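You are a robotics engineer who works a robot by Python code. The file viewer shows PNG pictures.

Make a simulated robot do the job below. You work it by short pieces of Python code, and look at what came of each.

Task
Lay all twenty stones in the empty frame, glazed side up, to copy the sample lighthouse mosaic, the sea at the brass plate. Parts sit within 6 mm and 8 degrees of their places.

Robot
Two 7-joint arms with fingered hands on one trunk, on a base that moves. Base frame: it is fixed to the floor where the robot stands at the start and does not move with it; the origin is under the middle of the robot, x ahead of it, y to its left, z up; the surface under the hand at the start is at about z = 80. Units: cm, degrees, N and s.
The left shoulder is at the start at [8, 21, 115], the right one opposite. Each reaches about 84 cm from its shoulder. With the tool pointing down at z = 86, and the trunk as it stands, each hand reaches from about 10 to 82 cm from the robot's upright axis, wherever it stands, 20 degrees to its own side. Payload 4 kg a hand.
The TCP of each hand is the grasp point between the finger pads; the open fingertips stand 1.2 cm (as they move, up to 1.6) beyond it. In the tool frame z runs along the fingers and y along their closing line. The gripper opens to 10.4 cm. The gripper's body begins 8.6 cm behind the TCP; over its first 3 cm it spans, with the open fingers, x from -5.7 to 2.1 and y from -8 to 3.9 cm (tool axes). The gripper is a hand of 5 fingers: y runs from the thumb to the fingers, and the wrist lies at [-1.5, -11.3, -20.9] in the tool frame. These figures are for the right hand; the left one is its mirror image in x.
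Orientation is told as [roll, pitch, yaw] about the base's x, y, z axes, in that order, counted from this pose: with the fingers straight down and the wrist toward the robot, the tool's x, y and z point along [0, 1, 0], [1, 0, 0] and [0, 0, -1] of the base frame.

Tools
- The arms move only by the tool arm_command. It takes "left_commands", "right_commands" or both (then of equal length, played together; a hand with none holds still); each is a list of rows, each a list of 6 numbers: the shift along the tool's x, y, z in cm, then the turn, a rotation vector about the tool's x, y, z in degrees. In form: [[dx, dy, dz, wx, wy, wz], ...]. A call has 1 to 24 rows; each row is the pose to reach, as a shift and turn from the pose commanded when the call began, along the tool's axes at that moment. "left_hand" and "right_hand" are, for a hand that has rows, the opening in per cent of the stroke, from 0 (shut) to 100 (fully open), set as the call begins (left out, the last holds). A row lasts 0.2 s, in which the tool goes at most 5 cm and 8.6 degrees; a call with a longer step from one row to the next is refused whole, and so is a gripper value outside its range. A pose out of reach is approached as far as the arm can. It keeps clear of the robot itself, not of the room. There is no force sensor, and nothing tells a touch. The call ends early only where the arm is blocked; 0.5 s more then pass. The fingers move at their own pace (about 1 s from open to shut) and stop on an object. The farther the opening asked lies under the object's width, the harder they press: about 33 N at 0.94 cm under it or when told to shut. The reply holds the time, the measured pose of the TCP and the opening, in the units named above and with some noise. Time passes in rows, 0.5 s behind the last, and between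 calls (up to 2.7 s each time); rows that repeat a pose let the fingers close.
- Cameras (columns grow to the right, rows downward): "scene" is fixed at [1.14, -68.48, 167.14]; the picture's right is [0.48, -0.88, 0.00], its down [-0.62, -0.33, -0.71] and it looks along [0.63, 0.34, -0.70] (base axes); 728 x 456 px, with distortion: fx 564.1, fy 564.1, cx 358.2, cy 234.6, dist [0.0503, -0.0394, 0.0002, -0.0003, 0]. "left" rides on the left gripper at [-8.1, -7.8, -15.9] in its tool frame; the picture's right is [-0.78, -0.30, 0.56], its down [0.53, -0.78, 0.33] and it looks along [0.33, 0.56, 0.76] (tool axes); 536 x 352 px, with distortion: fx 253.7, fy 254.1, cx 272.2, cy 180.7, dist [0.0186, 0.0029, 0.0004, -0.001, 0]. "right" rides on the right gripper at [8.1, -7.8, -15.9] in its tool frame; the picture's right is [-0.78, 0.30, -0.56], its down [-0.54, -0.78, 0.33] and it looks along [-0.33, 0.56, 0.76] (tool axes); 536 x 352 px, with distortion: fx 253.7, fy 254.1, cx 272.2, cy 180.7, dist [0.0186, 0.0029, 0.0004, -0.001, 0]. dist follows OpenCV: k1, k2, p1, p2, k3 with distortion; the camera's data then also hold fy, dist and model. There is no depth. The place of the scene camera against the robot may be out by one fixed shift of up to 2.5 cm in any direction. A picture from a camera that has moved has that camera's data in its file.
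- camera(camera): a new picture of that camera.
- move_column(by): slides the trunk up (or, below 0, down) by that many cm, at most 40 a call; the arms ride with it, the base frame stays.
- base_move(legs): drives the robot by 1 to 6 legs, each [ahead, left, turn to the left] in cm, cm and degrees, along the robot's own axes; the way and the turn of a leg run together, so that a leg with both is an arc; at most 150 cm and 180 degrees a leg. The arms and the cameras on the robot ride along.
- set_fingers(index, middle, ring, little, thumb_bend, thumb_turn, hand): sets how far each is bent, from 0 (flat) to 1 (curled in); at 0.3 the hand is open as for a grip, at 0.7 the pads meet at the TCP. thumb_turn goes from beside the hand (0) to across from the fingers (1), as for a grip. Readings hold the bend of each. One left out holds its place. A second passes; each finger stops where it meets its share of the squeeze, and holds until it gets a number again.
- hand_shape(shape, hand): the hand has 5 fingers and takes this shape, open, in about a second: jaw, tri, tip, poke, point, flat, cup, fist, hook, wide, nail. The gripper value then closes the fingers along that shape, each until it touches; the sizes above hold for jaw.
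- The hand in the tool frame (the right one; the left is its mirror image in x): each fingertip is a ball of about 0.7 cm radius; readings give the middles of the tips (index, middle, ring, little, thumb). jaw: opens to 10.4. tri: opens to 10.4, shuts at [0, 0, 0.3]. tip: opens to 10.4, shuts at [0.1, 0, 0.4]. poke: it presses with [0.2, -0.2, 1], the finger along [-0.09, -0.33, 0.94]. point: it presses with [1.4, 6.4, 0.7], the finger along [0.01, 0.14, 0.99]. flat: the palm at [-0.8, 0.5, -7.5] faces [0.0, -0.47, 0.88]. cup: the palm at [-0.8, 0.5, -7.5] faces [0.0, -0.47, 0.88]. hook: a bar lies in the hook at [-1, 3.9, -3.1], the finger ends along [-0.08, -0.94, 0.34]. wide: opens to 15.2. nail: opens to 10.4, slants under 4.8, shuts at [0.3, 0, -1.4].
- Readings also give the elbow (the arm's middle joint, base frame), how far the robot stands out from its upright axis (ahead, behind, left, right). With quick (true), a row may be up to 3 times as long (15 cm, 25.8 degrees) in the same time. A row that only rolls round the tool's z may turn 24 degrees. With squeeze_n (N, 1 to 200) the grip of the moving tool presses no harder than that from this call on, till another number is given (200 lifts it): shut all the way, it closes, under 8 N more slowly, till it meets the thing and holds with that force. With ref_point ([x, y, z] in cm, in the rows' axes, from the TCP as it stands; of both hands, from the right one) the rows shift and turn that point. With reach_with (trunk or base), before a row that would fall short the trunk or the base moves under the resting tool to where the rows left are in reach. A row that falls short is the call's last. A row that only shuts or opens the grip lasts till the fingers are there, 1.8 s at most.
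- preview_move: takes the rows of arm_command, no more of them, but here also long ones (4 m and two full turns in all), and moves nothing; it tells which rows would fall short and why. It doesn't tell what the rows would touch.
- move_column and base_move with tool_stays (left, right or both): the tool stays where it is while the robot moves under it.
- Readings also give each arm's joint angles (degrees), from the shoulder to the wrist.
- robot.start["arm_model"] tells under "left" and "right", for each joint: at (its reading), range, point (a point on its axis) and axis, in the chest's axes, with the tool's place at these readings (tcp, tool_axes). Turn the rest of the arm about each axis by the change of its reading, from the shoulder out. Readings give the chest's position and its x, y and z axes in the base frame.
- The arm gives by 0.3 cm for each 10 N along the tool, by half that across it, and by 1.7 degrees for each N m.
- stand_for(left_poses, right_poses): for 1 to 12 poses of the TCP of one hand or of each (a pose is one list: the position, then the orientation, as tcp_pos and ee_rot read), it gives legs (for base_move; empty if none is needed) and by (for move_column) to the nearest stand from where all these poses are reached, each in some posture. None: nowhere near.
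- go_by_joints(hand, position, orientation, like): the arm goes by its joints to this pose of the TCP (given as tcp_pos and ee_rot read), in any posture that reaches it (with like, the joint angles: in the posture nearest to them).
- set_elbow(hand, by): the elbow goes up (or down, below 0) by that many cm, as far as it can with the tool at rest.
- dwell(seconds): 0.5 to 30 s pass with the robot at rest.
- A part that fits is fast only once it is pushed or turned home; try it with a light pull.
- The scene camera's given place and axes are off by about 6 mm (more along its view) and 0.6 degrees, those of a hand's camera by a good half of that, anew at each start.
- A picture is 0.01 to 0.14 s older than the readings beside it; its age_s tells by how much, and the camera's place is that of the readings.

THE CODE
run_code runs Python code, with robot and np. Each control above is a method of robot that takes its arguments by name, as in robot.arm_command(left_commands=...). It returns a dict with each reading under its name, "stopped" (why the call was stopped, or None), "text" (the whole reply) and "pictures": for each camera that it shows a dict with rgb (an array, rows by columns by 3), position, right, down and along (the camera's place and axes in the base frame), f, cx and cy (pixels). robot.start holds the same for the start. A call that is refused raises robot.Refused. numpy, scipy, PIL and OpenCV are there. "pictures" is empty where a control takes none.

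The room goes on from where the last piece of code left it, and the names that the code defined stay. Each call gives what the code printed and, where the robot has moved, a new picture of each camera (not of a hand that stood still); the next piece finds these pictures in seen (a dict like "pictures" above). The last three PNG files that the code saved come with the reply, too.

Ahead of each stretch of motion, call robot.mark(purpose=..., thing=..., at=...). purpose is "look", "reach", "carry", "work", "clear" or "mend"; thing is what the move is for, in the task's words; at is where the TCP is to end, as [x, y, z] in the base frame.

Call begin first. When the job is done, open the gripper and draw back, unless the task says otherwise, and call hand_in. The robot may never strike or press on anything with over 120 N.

Request:
begin()

```text
The code runs in /workdir/runs/start0.
t: 0.0
left_tcp_pos: [53.23, -0.85, 109.75]
left_ee_rot: [0.1, 0.1, 0.0]
left_grip_width: 10.35
left_shape: jaw
left_bend: [0.3, 0.3, 0.3, 0.3, 0.3, 0.97]
left_fingertips: [[-0.57, 5.77, 0.29], [1.07, 5.91, 0.39], [2.83, 6.02, -0.02], [4.32, 5.65, -1.82], [-0.04, -5.87, 0.27]]
left_joint angles: [12.4, 105.4, -74.0, 83.1, -111.7, 95.0, -112.1]
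left_elbow: [35.9, 29.17, 122.55]
right_tcp_pos: [43.58, -40.16, 103.28]
right_ee_rot: [0.1, 0.0, 0.1]
right_grip_width: 10.36
right_shape: jaw
right_bend: [0.3, 0.3, 0.3, 0.3, 0.3, 0.97]
right_fingertips: [[0.58, 5.78, 0.32], [-1.1, 5.9, 0.34], [-2.74, 5.93, -0.05], [-4.33, 5.7, -1.88], [-0.03, -5.9, 0.21]]
right_joint angles: [71.9, 63.0, -38.6, 106.1, 60.7, -105.9, 5.8]
right_elbow: [14.73, -46.12, 100.06]
trunk travel left (down, up): [-52.5, 31.5]
robot x, y, heading: [-0.1, -0.26, -0.0]
stands out: [60.8, 27.0, 35.5, 52.9]
chest position: [0.35, -0.22, 115.01]
chest axes: [[1.0, 0.0, -0.0026], [0.0, 1.0, 0.0011], [0.0026, -0.0011, 1.0]]
at 0 s; pictures: scene, right, left
```

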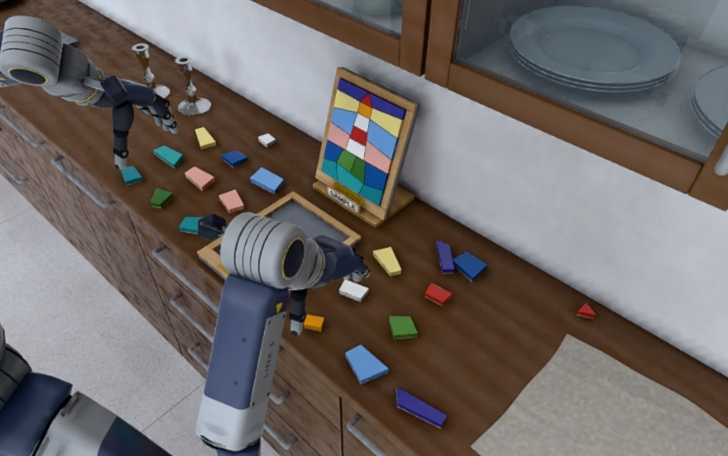

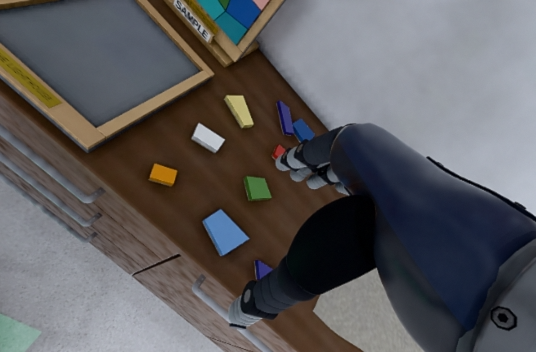

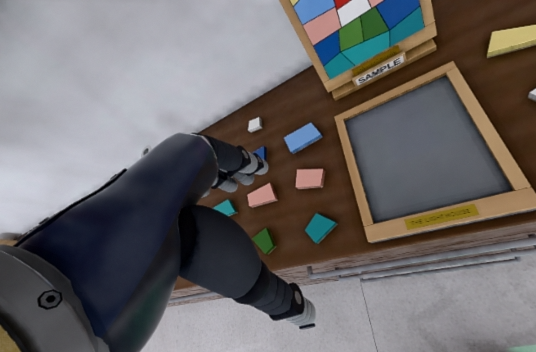

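```python
import cv2, json, os
from PIL import Image
print(robot.start.keys())
P0=robot.start['pictures']
for k,v in P0.items():
    print(k,{a:(b if a!='rgb' else b.shape) for a,b in v.items()})
print(robot.start['arm_model'])
def save(img,name,box=None,s=3):
    im=Image.fromarray(img)
    if box: im=im.crop(box)
    im=im.resize((im.width*s,im.height*s),Image.BICUBIC)
    im.save(name)
save(P0['scene']['rgb'],'a.png',(300,55,440,235),7)
save(P0['scene']['rgb'],'b.png',(100,100,380,300),5)
save(P0['scene']['rgb'],'c.png',(280,220,620,450),4)
print(os.getcwd())
```

```text
dict_keys(['stopped', 'text', 't', 'left_tcp_pos', 'left_ee_rot', 'left_grip_width', 'left_shape', 'left_bend', 'left_fingertips', 'left_joint angles', 'left_elbow', 'right_tcp_pos', 'right_ee_rot', 'right_grip_width', 'right_shape', 'right_bend', 'right_fingertips', 'right_joint angles', 'right_elbow', 'trunk travel left (down, up)', 'robot x, y, heading', 'stands out', 'chest position', 'chest axes', 'pictures', 'arm_model'])
scene {'position': array([  1.14, -68.48, 167.14]), 'right': array([ 0.4752, -0.8799,  0.    ]), 'down': array([-0.6183, -0.334 , -0.7114]), 'along': array([ 0.626 ,  0.3381, -0.7028]), 'f': 564.1, 'cx': 358.2, 'cy': 234.6, 'fy': 564.1, 'dist': array([ 0.0503, -0.0394,  0.0002, -0.0003,  0.    ]), 'model': 'radial', 'age_s': 0.091, 'rgb': (456, 728, 3)}
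right {'position': array([ 35.74, -32.08, 119.28]), 'right': array([ 0.2967, -0.7771,  0.555 ]), 'down': array([-0.777 , -0.5344, -0.3328]), 'along': array([ 0.5552, -0.3326, -0.7624]), 'f': 253.7, 'cx': 272.2, 'cy': 180.7, 'fy': 254.1, 'dist': array([ 0.0186,  0.0029,  0.0004, -0.001 ,  0.    ]), 'model': 'radial', 'age_s': 0.087, 'rgb': (352, 536, 3)}
left {'position': array([ 45.42,  -8.93, 125.82]), 'right': array([-0.2962, -0.7758, -0.5572]), 'down': array([-0.7765,  0.5353, -0.3324]), 'along': array([ 0.5562,  0.3342, -0.7609]), 'f': 253.7, 'cx': 272.2, 'cy': 180.7, 'fy': 254.1, 'dist': array([ 0.0186,  0.0029,  0.0004, -0.001 ,  0.    ]), 'model': 'radial', 'age_s': 0.072, 'rgb': (352, 536, 3)}
{'left': {'at': [12.39, 105.44, -74.05, 83.13, -111.7, 94.97, -112.07], 'range': [[-107.0, 107.0], [-66.0, 124.0], [-147.0, 147.0], [2.0, 147.0], [-164.0, 164.0], [-115.0, 115.0], [-172.0, 172.0]], 'point': [[7.68, 21.14, 7.01], [7.7, 21.13, 0.01], [16.17, 22.99, 2.42], [35.66, 29.25, 7.53], [36.18, 19.75, 9.91], [41.19, 0.93, 15.96], [45.43, 0.92, 10.38]], 'axis': [[-0.0026, 0.0011, 1.0], [0.2145, -0.9767, 0.0017], [-0.9408, -0.2071, -0.2685], [0.3114, -0.2146, -0.9257], [-0.2456, 0.9229, -0.2966], [0.7378, 0.3764, 0.5603], [-0.6051, 0.001, 0.7961]], 'slides': [False, False, False, False, False, False, False], 'tcp': [52.62, -0.6, -4.92], 'tool_axes': [[-0.0001, 1.0, -0.0013], [1.0, 0.0001, 0.0041], [0.0041, -0.0013, -1.0]]}, 'right': {'at': [71.93, 63.05, -38.55, 106.09, 60.7, -105.87, 5.76], 'range': [[-107.0, 107.0], [-66.0, 124.0], [-147.0, 147.0], [2.0, 147.0], [-164.0, 164.0], [-115.0, 115.0], [-172.0, 172.0]], 'point': [[7.68, -20.86, 7.05], [7.7, -20.87, 0.05], [10.2, -28.5, -4.01], [14.63, -46.02, -14.89], [19.43, -43.38, -6.76], [31.6, -41.38, 9.49], [35.83, -41.39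, 3.92]], 'axis': [[0.0026, -0.0011, -1.0], [-0.9507, -0.3101, -0.0021], [0.2776, -0.848, -0.4516], [-0.6573, -0.5104, 0.5544], [0.5963, 0.0977, 0.7968], [0.0802, -0.9949, 0.0619], [0.6053, -0.0007, -0.796]], 'slides': [False, False, False, False, False, False, False], 'tcp': [43.03, -39.9, -11.38], 'tool_axes': [[-0.0003, 1.0, -0.0011], [1.0, 0.0003, 0.0043], [0.0043, -0.0011, -1.0]]}}
/workdir/runs/start0
at 0 s; pictures: a.png, b.png, c.png
```

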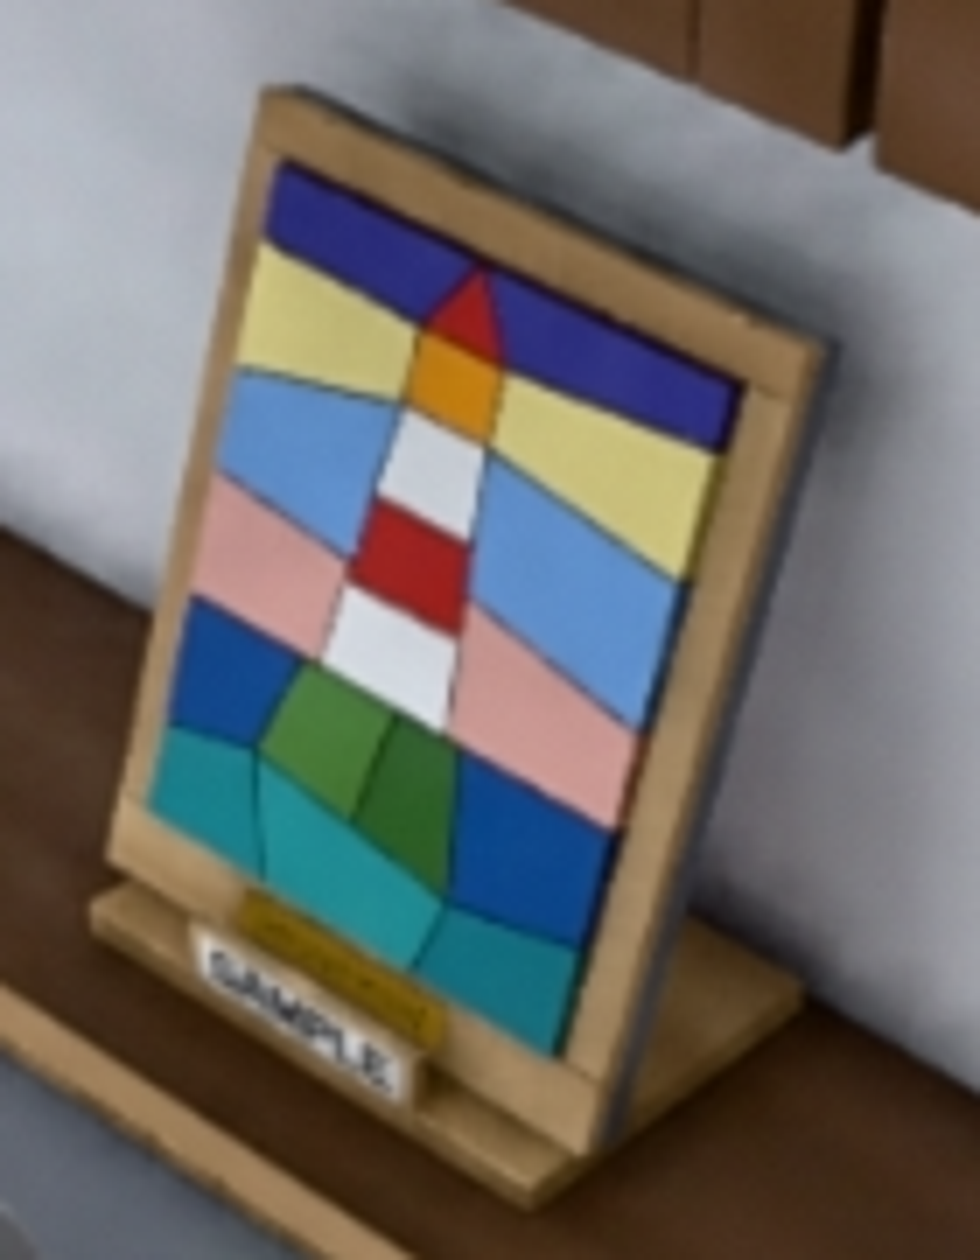

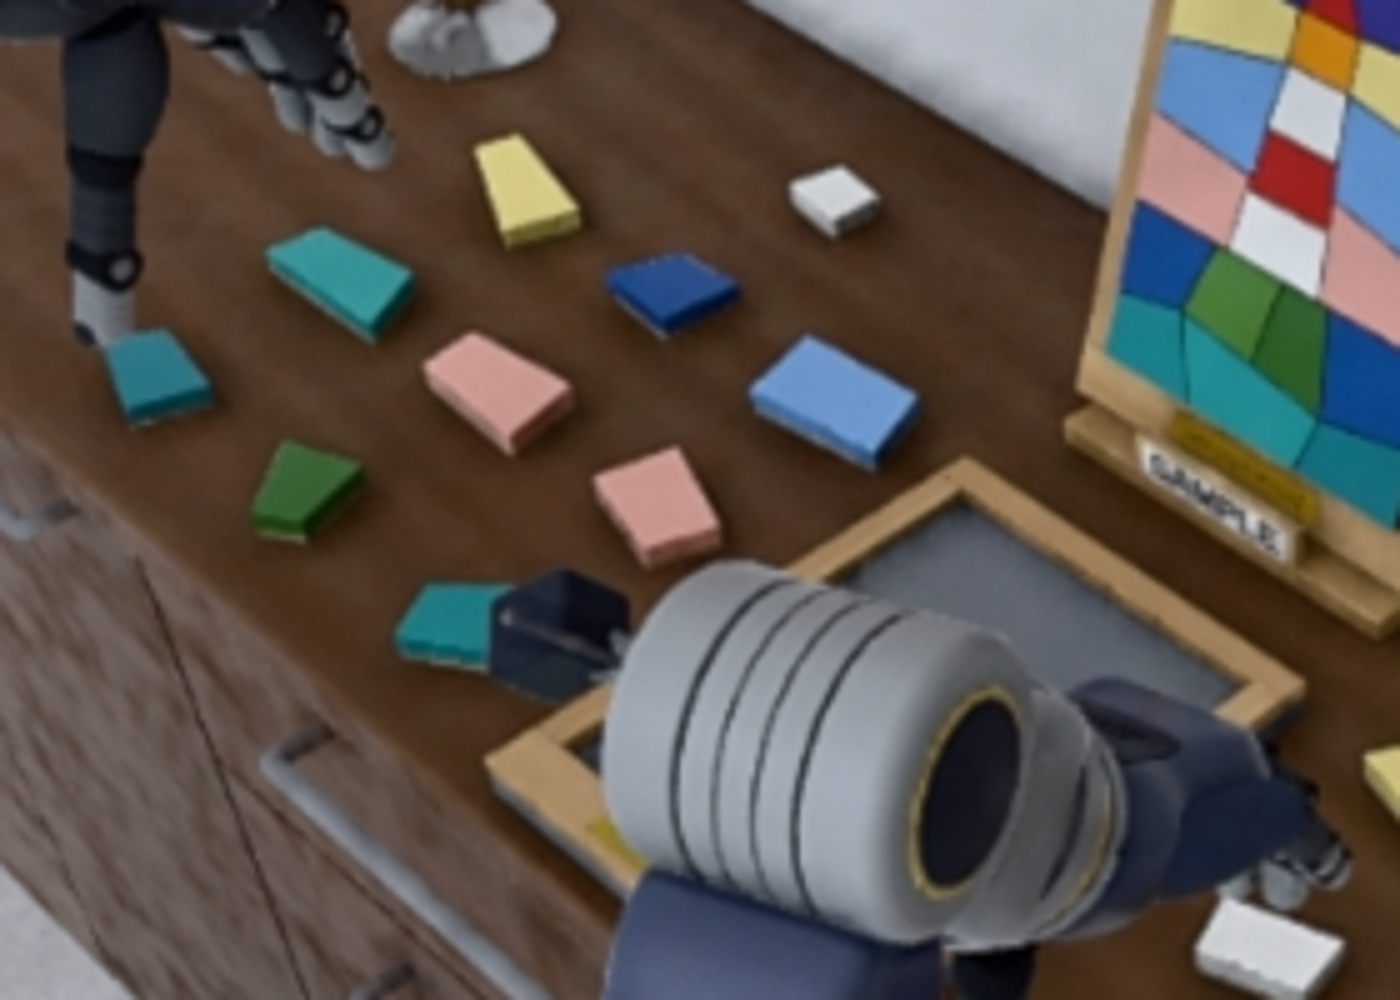

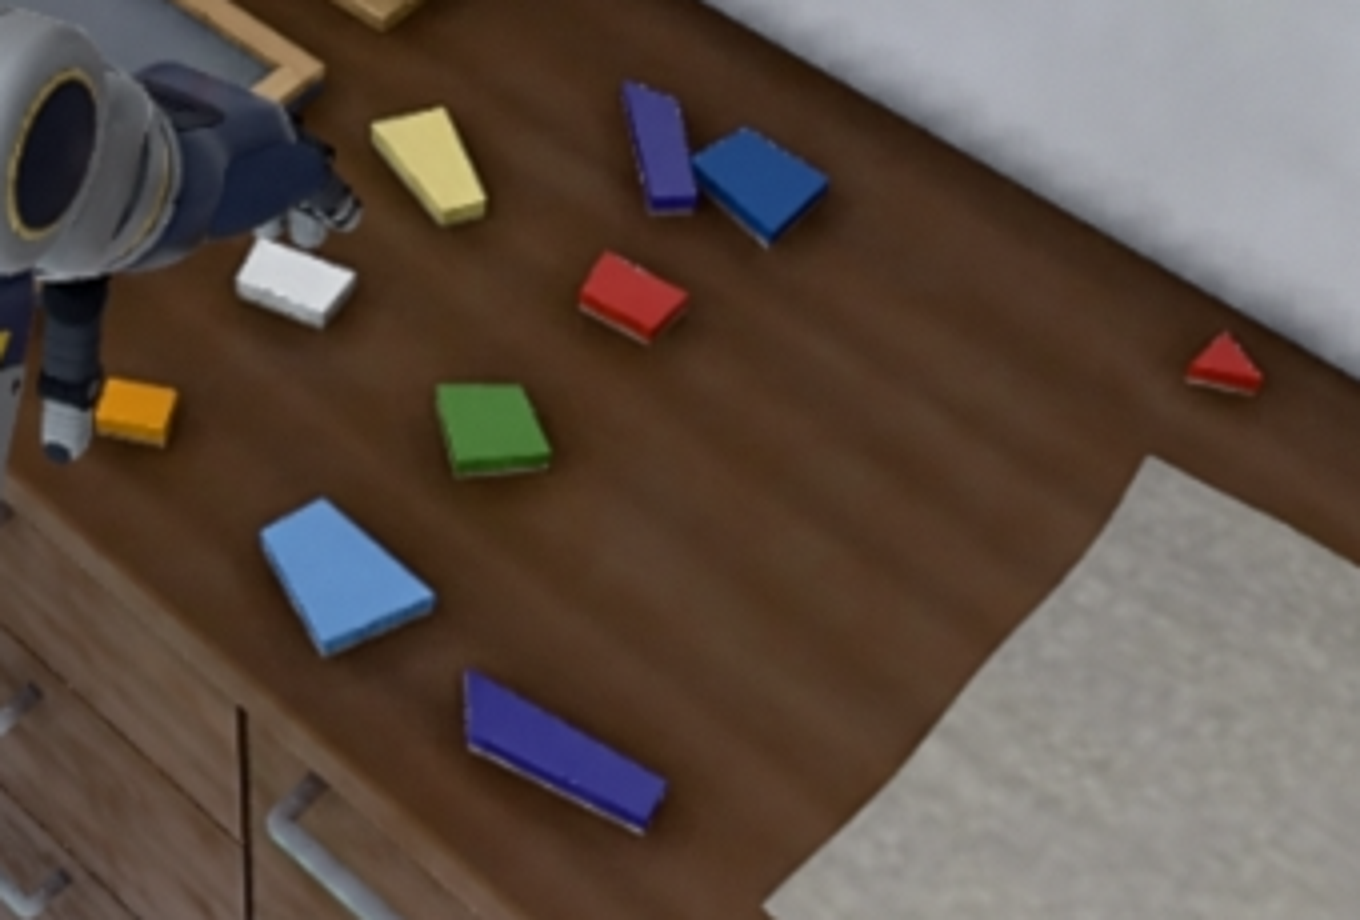

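```python
from scipy.spatial.transform import Rotation as Rot
from scipy.optimize import least_squares
def shot(name,n=4):
    ims=[];pos=[];ax=[]
    for i in range(n):
        r=robot.camera(camera=name); p=r['pictures'][name]
        ims.append(p['rgb'].astype(np.float32)); pos.append(p['position']); ax.append([p['right'],p['down'],p['along']])
    q=dict(p); q['rgb']=np.clip(np.mean(ims,0)+.5,0,255).astype(np.uint8); q['position']=np.mean(pos,0)
    A=np.mean(ax,0); U,S,Vt=np.linalg.svd(A); A=U@Vt
    q['right'],q['down'],q['along']=A; q['name']=name; q['r']={k:v for k,v in r.items() if k not in('pictures','text')}
    q['sd']=np.std(pos,0)
    return q
def KD(c): return np.array([[c['f'],0,c['cx']],[0,c['fy'],c['cy']],[0,0,1.]]),np.array(c['dist'],float)
def RC(c): return np.array([c['right'],c['down'],c['along']])
def proj(c,X):
    X=np.asarray(X,float); sh=X.shape[:-1]
    Y=(X.reshape(-1,3)-c['position'])@RC(c).T
    x=Y[:,0]/Y[:,2]; y=Y[:,1]/Y[:,2]; k1,k2,p1,p2,k3=c['dist']; r2=x*x+y*y
    f=1+k1*r2+k2*r2**2+k3*r2**3
    xd=x*f+2*p1*x*y+p2*(r2+2*x*x); yd=y*f+p1*(r2+2*y*y)+2*p2*x*y
    o=np.stack([xd*c['f']+c['cx'],yd*c['fy']+c['cy']],-1)
    o[(Y[:,2]<=0)|(r2>3.0)]=-1e4
    return o.reshape(sh+(2,))
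def ray(c,uv):
    K,D=KD(c); uv=np.asarray(uv,float).reshape(-1,1,2)
    n=cv2.undistortPoints(uv,K,D).reshape(-1,2)
    d=np.c_[n,np.ones(len(n))]@RC(c)
    return d/np.linalg.norm(d,axis=1,keepdims=True)
def unproj(c,uv,z):
    d=ray(c,uv); t=(z-c['position'][2])/d[:,2]
    return c['position']+d*t[:,None]
def tri(cs,uvs):
    A=np.zeros((3,3));b=np.zeros(3)
    for c,uv in zip(cs,uvs):
        d=ray(c,uv)[0]; M=np.eye(3)-np.outer(d,d); A+=M; b+=M@c['position']
    return np.linalg.solve(A,b)
def ortho(c,x0,x1,y0,y1,z,s=20):
    # picture: up=+x, left=+y
    xs=x1-(np.arange(int((x1-x0)*s)))/s; ys=y1-(np.arange(int((y1-y0)*s)))/s
    X,Y=np.meshgrid(xs,ys,indexing='ij'); uv=proj(c,np.stack([X,Y,np.full_like(X,z)],-1)).astype(np.float32)
    return cv2.remap(c['rgb'],uv[...,0],uv[...,1],cv2.INTER_CUBIC)
def grid(im,x0,x1,y0,y1,s,step=5):
    im=im.copy()
    for x in np.arange(np.ceil(x0/step)*step,x1,step):
        r=int((x1-x)*s); im[r,::4]=(255,255,255); cv2.putText(im,'%g'%x,(2,r-2),0,0.45,(255,255,0),1)
    for y in np.arange(np.ceil(y0/step)*step,y1,step):
        q=min(int((y1-y)*s),im.shape[1]-1); im[::4,q]=(255,255,255); cv2.putText(im,'%g'%y,(q+2,12),0,0.45,(255,255,0),1)
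    return im
S0=shot('scene',8);L0=shot('left',8);R0=shot('right',8)
print(S0['sd'],L0['sd'],R0['sd'],R0['r']['t'])
for c,n in((S0,'a'),(L0,'b'),(R0,'c')):
    Image.fromarray(grid(ortho(c,35,95,-75,35,81,13),35,95,-75,35,13)).save(n+'.png')
```

```text
Traceback (most recent call last):
  File "code2", line 51, in <module>
    print(S0['sd'],L0['sd'],R0['sd'],R0['r']['t'])
                                     ~~~~~~~^^^^^
KeyError: 't'
at 0 s; pictures: none, as the robot has not moved
```

```python
print(S0['sd'],L0['sd'],R0['sd'],R0['r'])
for c,n in((S0,'a'),(L0,'b'),(R0,'c')):
    Image.fromarray(grid(ortho(c,35,95,-75,35,81,13),35,95,-75,35,13)).save(n+'.png')
```

```text
[0. 0. 0.] [7.10542736e-15 0.00000000e+00 2.84217094e-14] [0.00000000e+00 7.10542736e-15 1.42108547e-14] {'stopped': None, 'taken': ''}
Traceback (most recent call last):
  File "code3", line 4, in <module>
    Image.fromarray(grid(ortho(c,35,95,-75,35,81,13),35,95,-75,35,13)).save(n+'.png')
                    ~~~~^^^^^^^^^^^^^^^^^^^^^^^^^^^^^^^^^^^^^^^^^^^^^
  File "code2", line 46, in grid
    r=int((x1-x)*s); im[r,::4]=(255,255,255); cv2.putText(im,'%g'%x,(2,r-2),0,0.45,(255,255,0),1)
                     ~~^^^^^^^
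IndexError: index 780 is out of bounds for axis 0 with size 780
at 0 s; pictures: none, as the robot has not moved
```

```python
def grid(im,x0,x1,y0,y1,s,step=5):
    im=im.copy()
    for x in np.arange(np.ceil(x0/step)*step,x1,step):
        r=min(int(round((x1-x)*s)),im.shape[0]-1); im[r,::4]=(255,255,255); cv2.putText(im,'%g'%x,(2,r-2),0,0.45,(255,255,0),1)
    for y in np.arange(np.ceil(y0/step)*step,y1,step):
        q=min(int(round((y1-y)*s)),im.shape[1]-1); im[::4,q]=(255,255,255); cv2.putText(im,'%g'%y,(q+2,12),0,0.45,(255,255,0),1)
    return im
print(L0['position'],R0['position'])
for c,n in((S0,'a'),(L0,'b'),(R0,'c')):
    Image.fromarray(grid(ortho(c,35,95,-75,35,81,13),35,95,-75,35,13)).save(n+'.png')
```

```text
[ 45.42  -8.93 125.82] [ 35.74 -32.08 119.28]
at 0 s; pictures: a.png, b.png, c.png
```

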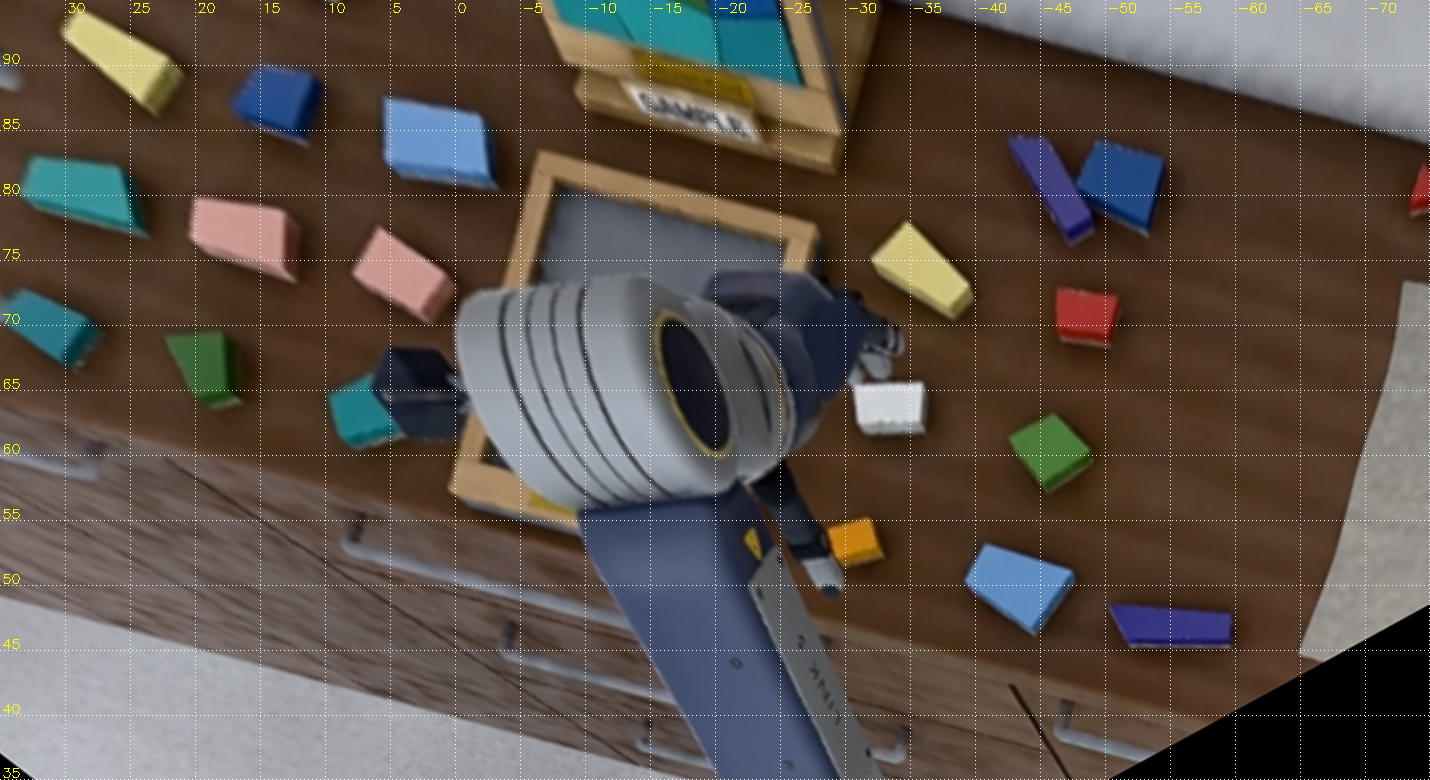

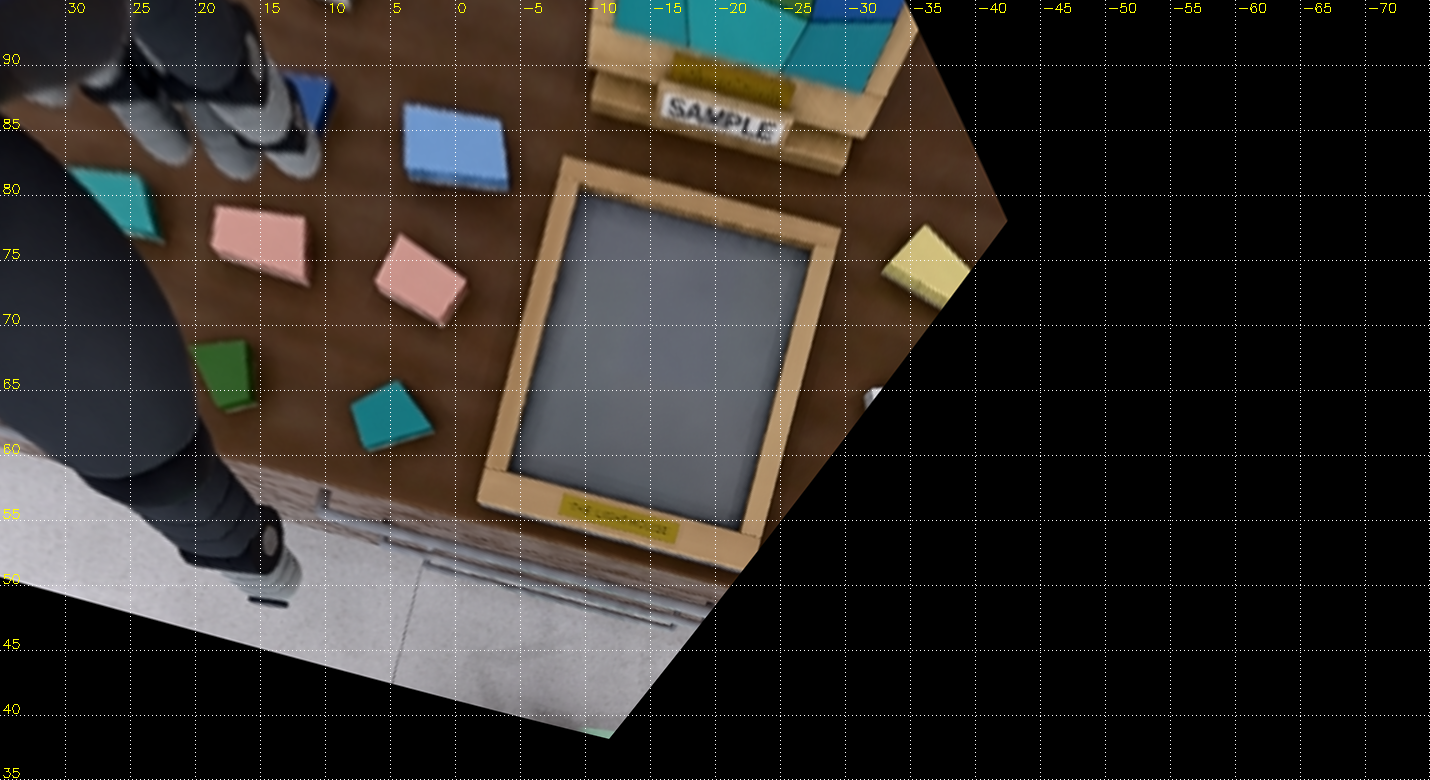

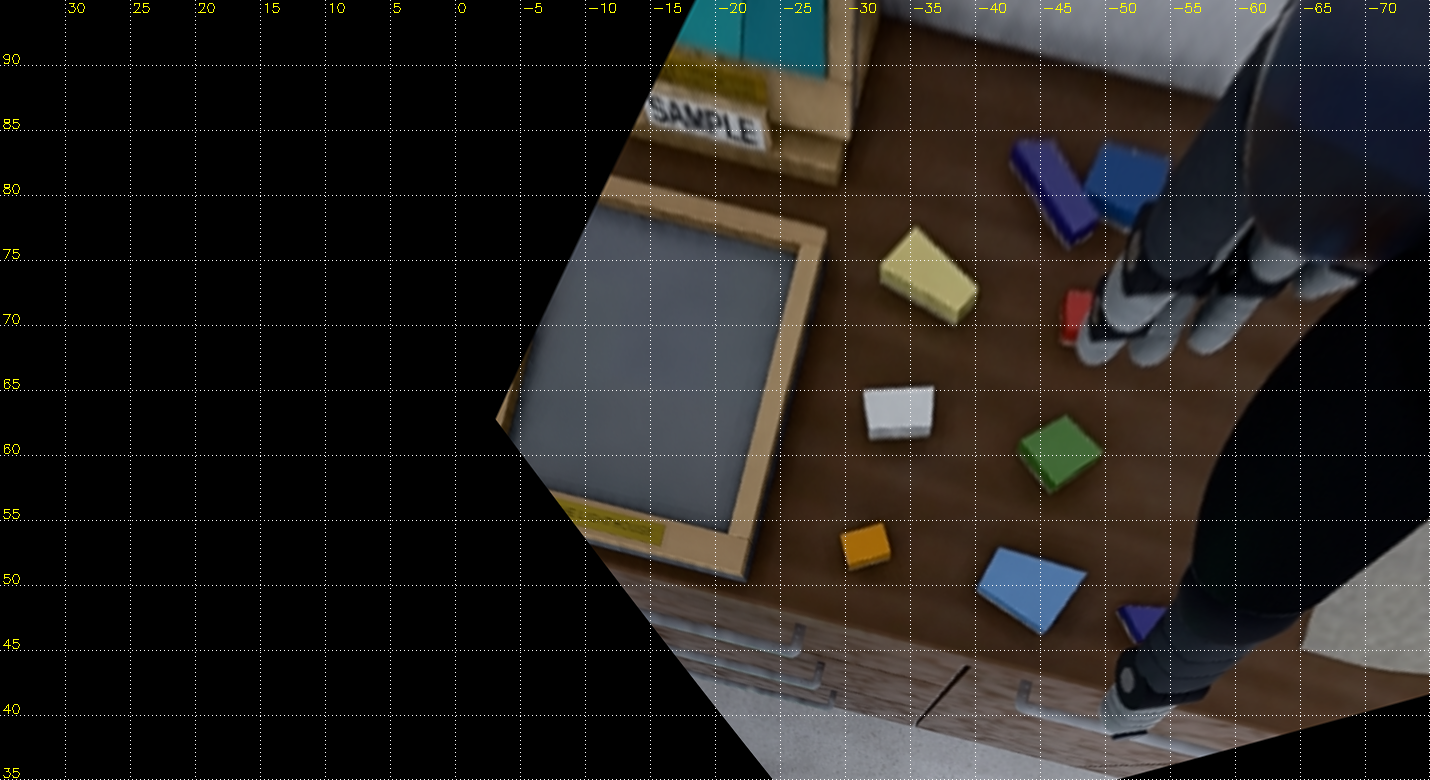

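```python
def zoom(c,box,s,name,step=10,pts=None,polys=None,gam=1.0):
    img=c['rgb'] if isinstance(c,dict) else c
    x0,y0,x1,y1=[int(v) for v in box]
    W=int((x1-x0)*s);H=int((y1-y0)*s)
    M=np.array([[1/s,0,x0],[0,1/s,y0]],float)
    im=cv2.warpAffine(img,M,(W,H),flags=cv2.INTER_CUBIC|cv2.WARP_INVERSE_MAP)
    if gam!=1: im=(255*(im/255.)**gam).astype(np.uint8)
    if step:
        for x in range((x0//step+1)*step,x1,step):
            cv2.line(im,(int((x-x0)*s),0),(int((x-x0)*s),8),(255,255,0),1); cv2.putText(im,str(x),(int((x-x0)*s)-12,20),0,0.4,(255,255,0),1)
        for y in range((y0//step+1)*step,y1,step):
            cv2.line(im,(0,int((y-y0)*s)),(8,int((y-y0)*s)),(255,255,0),1); cv2.putText(im,str(y),(10,int((y-y0)*s)+4),0,0.4,(255,255,0),1)
    if pts is not None:
        for p in pts:
            cv2.drawMarker(im,(int(round((p[0]-x0)*s)),int(round((p[1]-y0)*s))),(255,0,255),cv2.MARKER_CROSS,8,1)
    if polys is not None:
        for P in polys:
            P=np.asarray(P)
            if (P<-5000).any(): continue
            cv2.polylines(im,[np.round((P-[x0,y0])*s*16).astype(np.int32)],True,(255,0,255),1,cv2.LINE_AA,4)
    if name: Image.fromarray(im).save(name)
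    return im
zoom(L0,(270,0,536,260),5,'a.png');zoom(R0,(0,0,320,290),4,'b.png');zoom(S0,(310,60,425,230),8,'c.png')
```

```text
at 0 s; pictures: a.png, b.png, c.png
```

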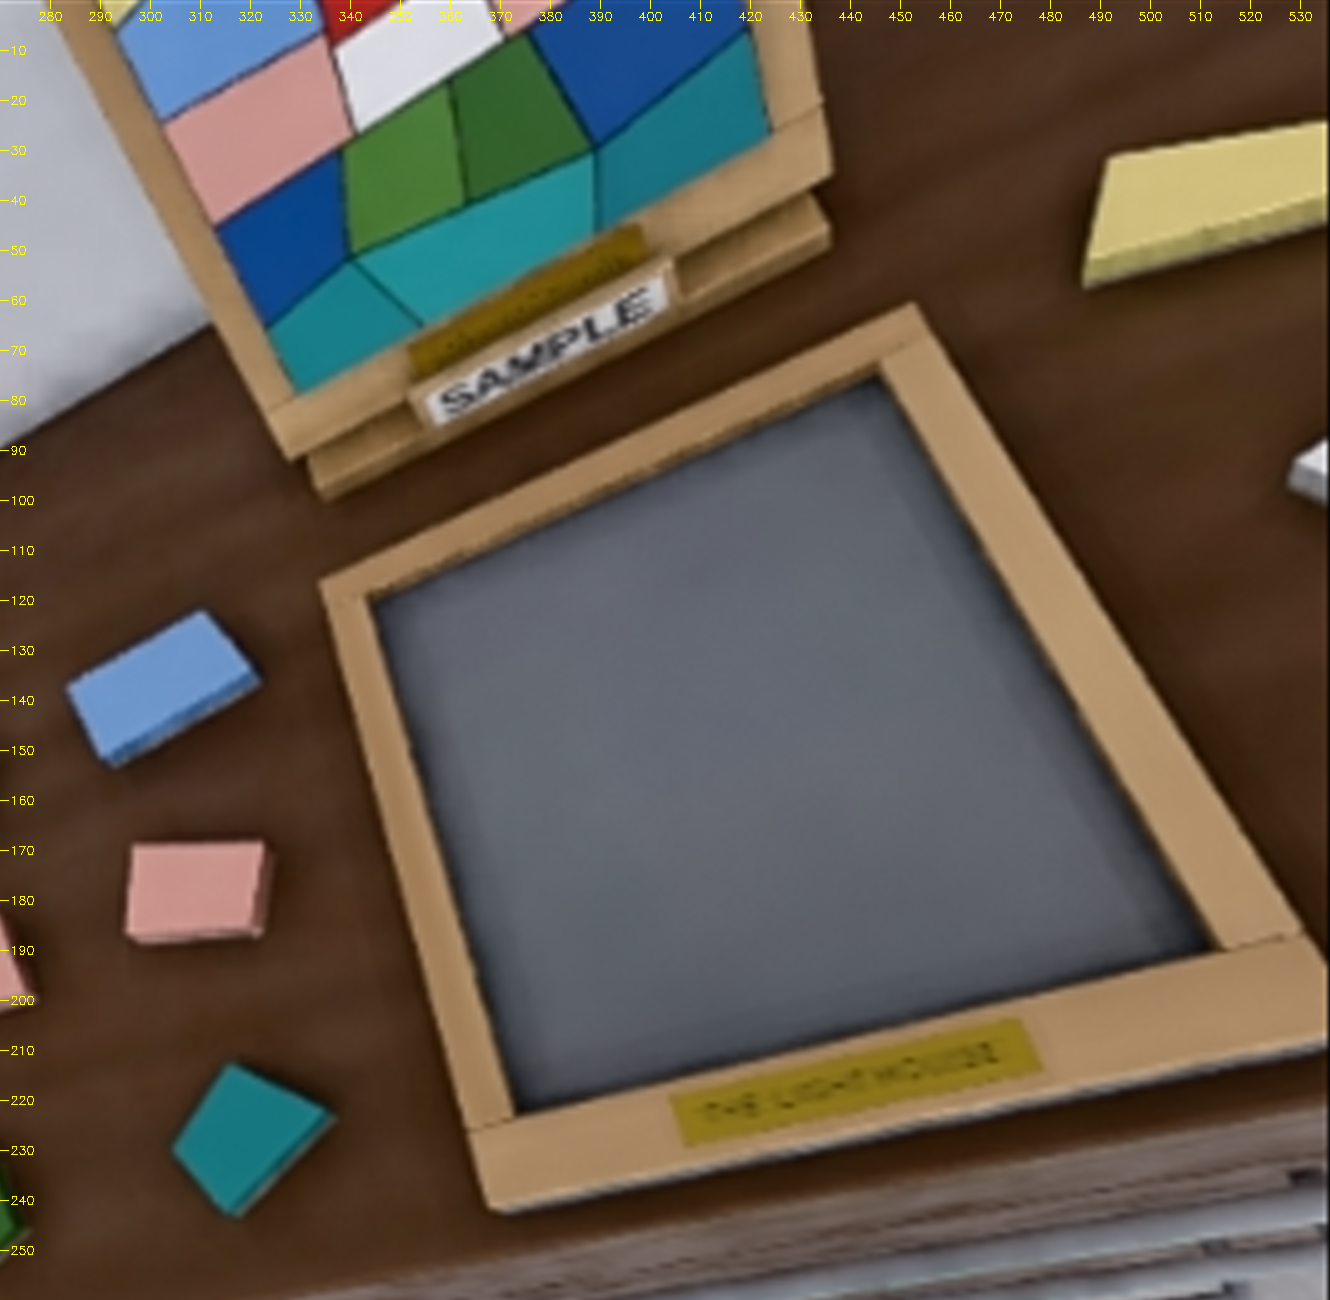

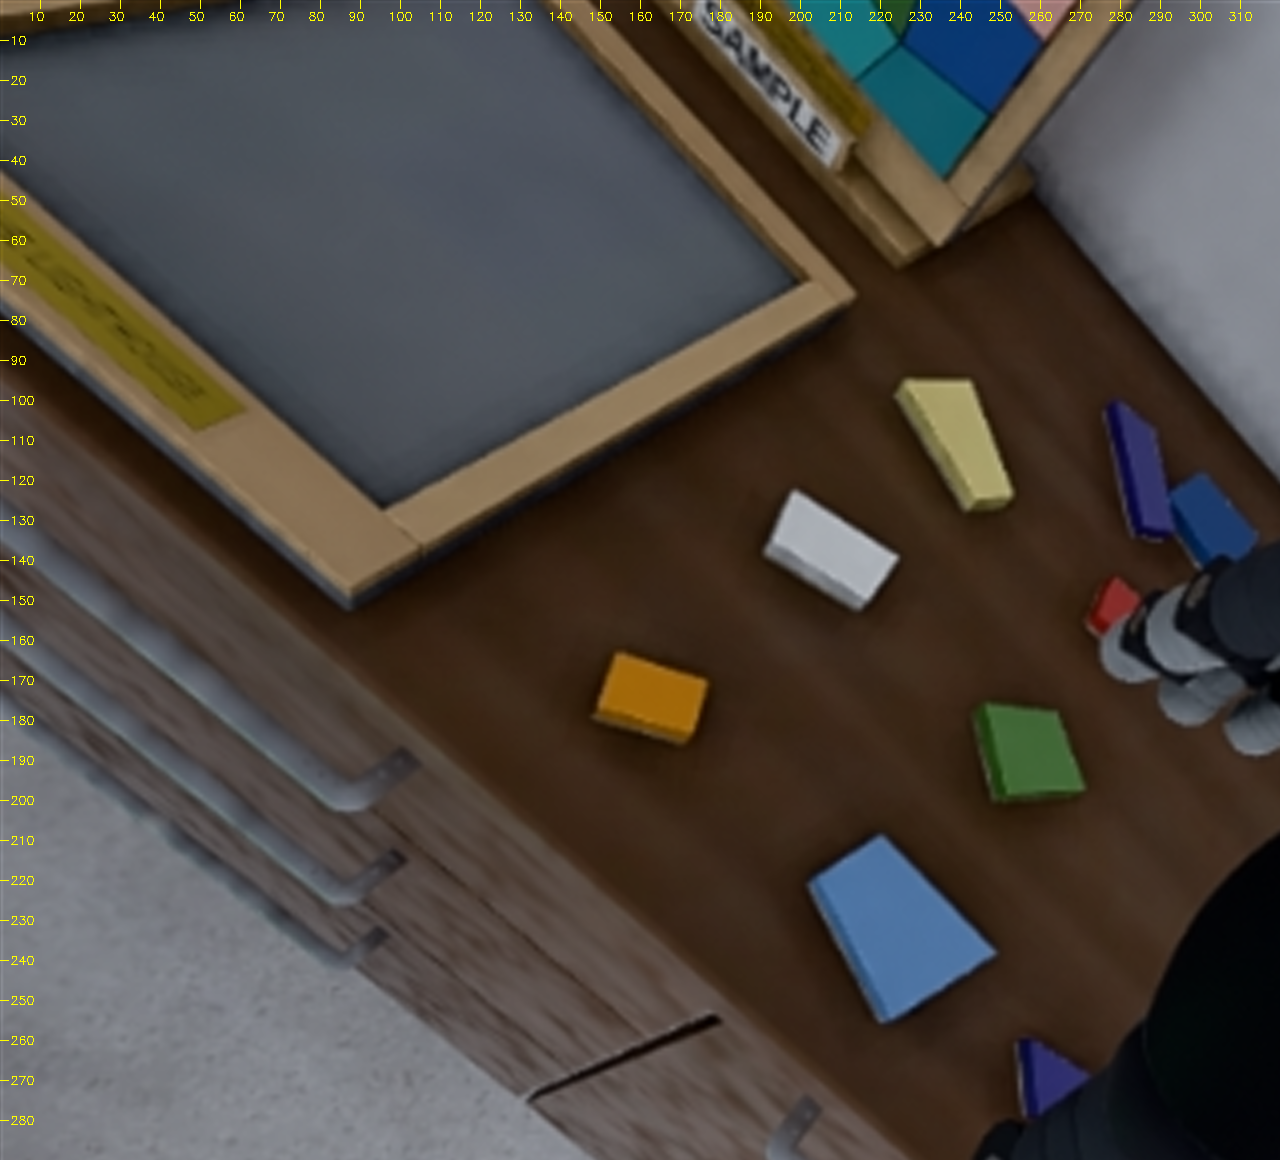

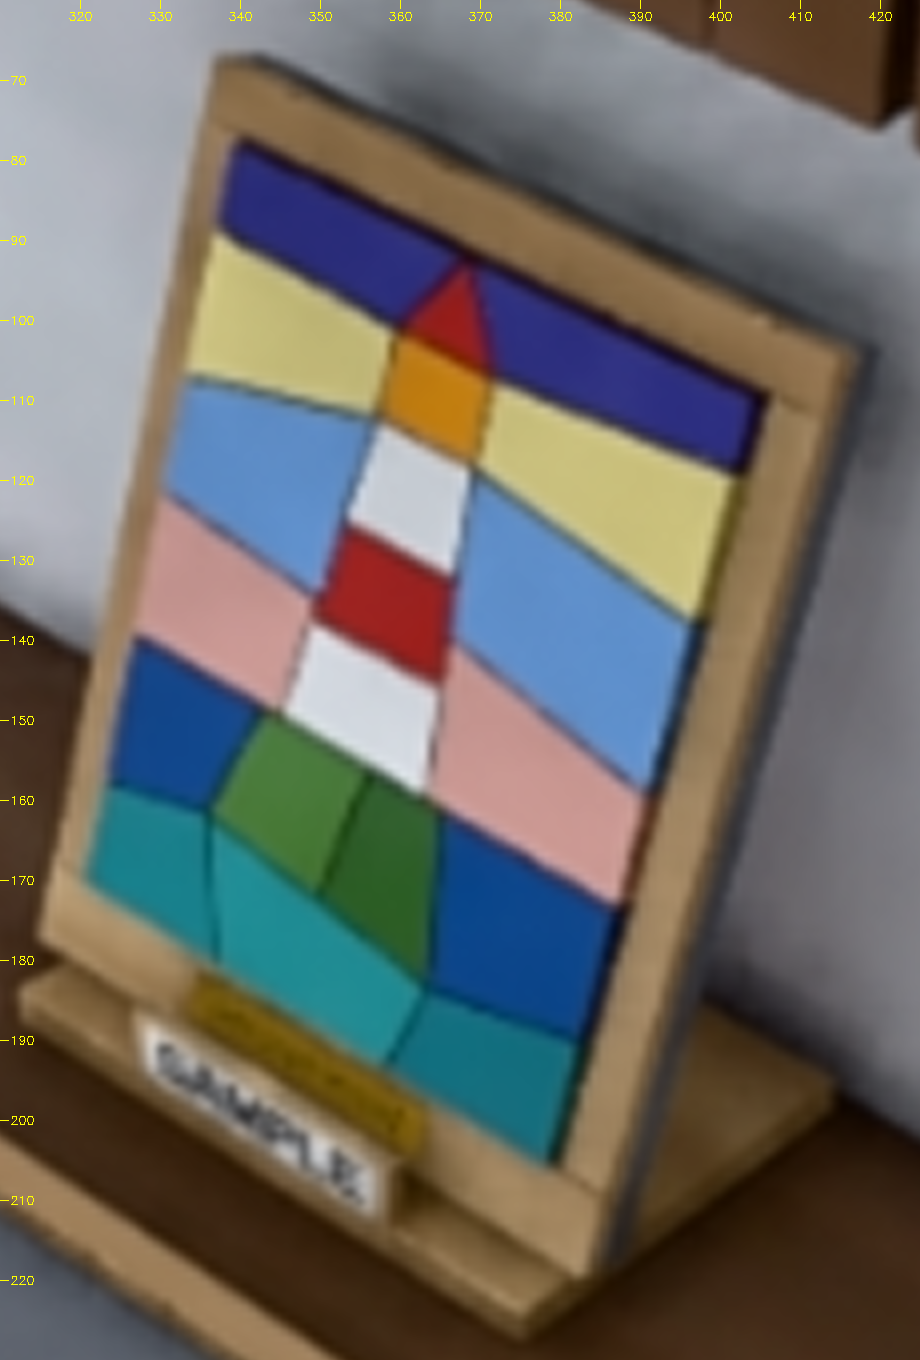

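```python
zs=lambda p:np.array(p)/8+[310,60]
zl=lambda p:np.array(p)/5+[270,0]
zr=lambda p:np.array(p)/4
for n,a,b in [('far right outer',(914,303),(856,294)),('near right inner',(1228,946),(384,508)),('sample BR',(772,133),(947,178)),('sample rockBR',(594,147),(902,44)),('stand',(832,245),(899,268)),('yellow',(1109,156),(904,380)),('plate',(1020,1018),(247,410)),('plate2',(1043,1073),(196,432))]:
    X=tri([L0,R0],[zl(a),zr(b)]); print(n,X.round(2),(proj(L0,X)-zl(a)).round(1),(proj(R0,X)-zr(b)).round(1))
def undist(c,uv):
    K,D=KD(c); return cv2.undistortPoints(np.asarray(uv,float).reshape(-1,1,2),K,D).reshape(-1,2)
cor=zs([(86,882),(549,1164),(757,398),(238,143)])
K,D=KD(S0)
for W,Hh in [(17,22),(17.5,22.5),(18,22),(17,23),(18,24),(17,21.5)]:
    ok,rv,tv=cv2.solvePnP(np.array([[0,0,0],[W,0,0],[W,Hh,0],[0,Hh,0]],float),cor,K,D,flags=cv2.SOLVEPNP_IPPE)
    rv,tv=cv2.solvePnPRefineLM(np.array([[0,0,0],[W,0,0],[W,Hh,0],[0,Hh,0]],float),cor,K,D,rv,tv)
    pp=cv2.projectPoints(np.array([[0,0,0],[W,0,0],[W,Hh,0],[0,Hh,0]],float),rv,tv,K,D)[0].reshape(-1,2)
    Rm=RC(S0).T@cv2.Rodrigues(rv)[0]; t=RC(S0).T@tv.ravel()+S0['position']
    print(W,Hh,np.abs(pp-cor).max().round(2),t.round(1),(t+Rm[:,0]*W).round(1),Rm[:,0].round(3),Rm[:,1].round(3))
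for z in (80.5,81,81.5):
    p=unproj(L0,zl([(320,582),(914,303),(492,1208),(516,1114),(1228,946),(366,595),(880,364)]),z)
    print(z,p[:,:2].round(2).tolist(),np.linalg.norm(p[0]-p[1]),np.linalg.norm(p[0]-p[2]),np.linalg.norm(p[3]-p[4]),np.linalg.norm(p[3]-p[5]))
    p=unproj(R0,zr([(349,593),(856,294),(384,508),(811,279)]),z);print(p[:,:2].round(2).tolist(),np.linalg.norm(p[0]-p[1]),np.linalg.norm(p[2]-p[3]))
```

```text
far right outer [ 75.97 -28.77  82.54] [0.  1.5] [ 1.1 -0.6]
near right inner [ 53.56 -21.49  82.59] [0.4 1.9] [ 1.9 -0.8]
sample BR [ 83.59 -29.06  85.34] [-0.  1.] [ 0.7 -0.4]
sample rockBR [ 85.71 -24.22  87.95] [0.1 1.8] [ 1.3 -0.8]
stand [ 81.44 -29.49  80.83] [0.  1.5] [ 1.  -0.6]
yellow [ 73.8  -33.18  83.94] [ 0.9 11.4] [ 6.9 -4.9]
plate [ 54.13 -16.88  82.48] [0.4 1.9] [ 2.2 -0.8]
plate2 [ 52.67 -16.43  82.31] [0.4 1.9] [ 2.4 -0.8]
17 22 0.36 [ 87.  -12.4  86.8] [ 83.4 -29.   86. ] [-0.212 -0.976 -0.043] [ 0.263 -0.1    0.96 ]
17.5 22.5 0.32 [ 89.2 -11.   84.8] [ 85.4 -28.1  84.1] [-0.217 -0.975 -0.039] [ 0.268 -0.098  0.958]
18 22 0.09 [ 88.8 -11.2  85.2] [ 84.2 -28.7  85.2] [-0.253 -0.967 -0.003] [ 0.303 -0.083  0.949]
17 23 0.65 [ 89.3 -11.   84.6] [ 86.2 -27.7  83.4] [-0.181 -0.981 -0.073] [ 0.228 -0.114  0.967]
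18 24 0.56 [93.7 -8.1 80.5] [ 90.2 -25.7  79.3] [-0.191 -0.98  -0.063] [ 0.24  -0.109  0.965]
17 21.5 0.21 [ 85.8 -13.2  88. ] [ 81.9 -29.8  87.5] [-0.229 -0.973 -0.027] [ 0.28  -0.093  0.955]
80.5 [[83.37, -8.36], [77.69, -29.89], [56.58, -1.66], [58.98, -3.93], [54.19, -22.23], [81.28, -9.6], [76.34, -27.83]] 22.265410598193462 27.616766133453506 18.917968234917712 23.0155228362206
[[50.97, -21.89], [77.87, -28.5], [54.31, -20.8], [76.7, -26.48]] 27.697102881930896 23.100915300253128
81 [[82.95, -8.37], [77.33, -29.66], [56.45, -1.74], [58.83, -3.98], [54.1, -22.08], [80.89, -9.59], [76.0, -27.62]] 22.019763967586744 27.312079834540754 18.70925278660662 22.76160047483247
[[50.78, -22.02], [77.33, -28.54], [54.07, -20.94], [76.17, -26.55]] 27.339997378038035 22.80306956404565
81.5 [[82.53, -8.37], [76.97, -29.43], [56.33, -1.82], [58.68, -4.04], [54.0, -21.94], [80.49, -9.59], [75.66, -27.41]] 21.774117336980016 27.007393535627966 18.500537338295523 22.507678113444335
[[50.58, -22.15], [76.78, -28.59], [53.83, -21.09], [75.65, -26.62]] 26.982891874145167 22.50522382783814
at 0 s; pictures: none, as the robot has not moved
```

```python
W,Hh=18,22
Hs=cv2.getPerspectiveTransform(undist(S0,cor).astype(np.float32),np.array([[0,0],[W,0],[W,Hh],[0,Hh]],np.float32))
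def s2m(uv): return cv2.perspectiveTransform(undist(S0,uv).reshape(-1,1,2),Hs).reshape(-1,2)
Vz=dict(BL=(86,882),BR=(549,1164),TR=(757,398),TL=(238,143),
 l5=(216,232),l4=(186,377),l3=(163,491),l2=(134,636),l1=(106,783),
 r5=(735,476),r4=(696,622),r3=(646,790),r2=(614,907),r1=(577,1042),ap=(472,256),
 a5=(398,328),b5=(495,376),a4=(379,418),b4=(474,465),a3=(346,523),b3=(456,580),a2=(311,618),b2=(446,686),
 pa=(318,599),pb=(452,640),a1=(281,716),b1=(428,797),gl=(263,706),gm=(369,768),gr=(442,808),hl=(209,813),hm=(319,893),hr=(428,985),ul=(218,961),ur=(386,1066))
V={k:s2m(zs(v))[0] for k,v in Vz.items()}
for k,v in V.items(): print(k,v.round(2))
s=50
U,Vv=np.meshgrid(np.arange(-2*s,20*s)/s,22+2-np.arange(0,27*s)/s)
n=cv2.perspectiveTransform(np.stack([U,Vv],-1).reshape(-1,1,2),np.linalg.inv(Hs)).reshape(-1,2)
uv=proj(S0,S0['position']+np.c_[n,np.ones(len(n))]@RC(S0)).reshape(U.shape+(2,)).astype(np.float32)
rect=cv2.remap(S0['rgb'],uv[...,0],uv[...,1],cv2.INTER_CUBIC)
im=rect.copy()
for k,v in V.items(): cv2.drawMarker(im,(int((v[0]+2)*s),int((24-v[1])*s)),(255,0,255),0,10,1); cv2.putText(im,k,(int((v[0]+2)*s)+5,int((24-v[1])*s)-5),0,.5,(0,0,0),1)
Image.fromarray(im).save('a.png')
```

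```text
BL [-0. -0.]
BR [18. -0.]
TR [18. 22.]
TL [-0. 22.]
l5 [-0.13 19.5 ]
l4 [-0.14 15.39]
l3 [-0.12 12.07]
l2 [-0.1   7.72]
l1 [-0.02  3.17]
r5 [17.98 19.93]
r4 [18.   15.98]
r3 [17.86 11.19]
r2 [17.86  7.77]
r1 [17.84  3.71]
ap [ 8.42 22.05]
a5 [ 6.6  19.41]
b5 [10.03 19.43]
a4 [ 6.65 16.93]
b4 [10.04 16.99]
a3 [ 6.35 13.82]
b3 [10.35 13.88]
a2 [ 5.9  10.86]
b2 [10.85 11.03]
pa [ 5.99 11.46]
pb [10.68 12.3 ]
a1 [5.64 7.82]
b1 [11.14  7.89]
gl [4.95 7.81]
gm [8.99 7.77]
gr [11.68  7.81]
hl [3.89 4.03]
hm [8.3  3.62]
hr [12.65  2.87]
ul [5.36 0.04]
ur [11.94 -0.03]
at 0 s; pictures: a.png
```

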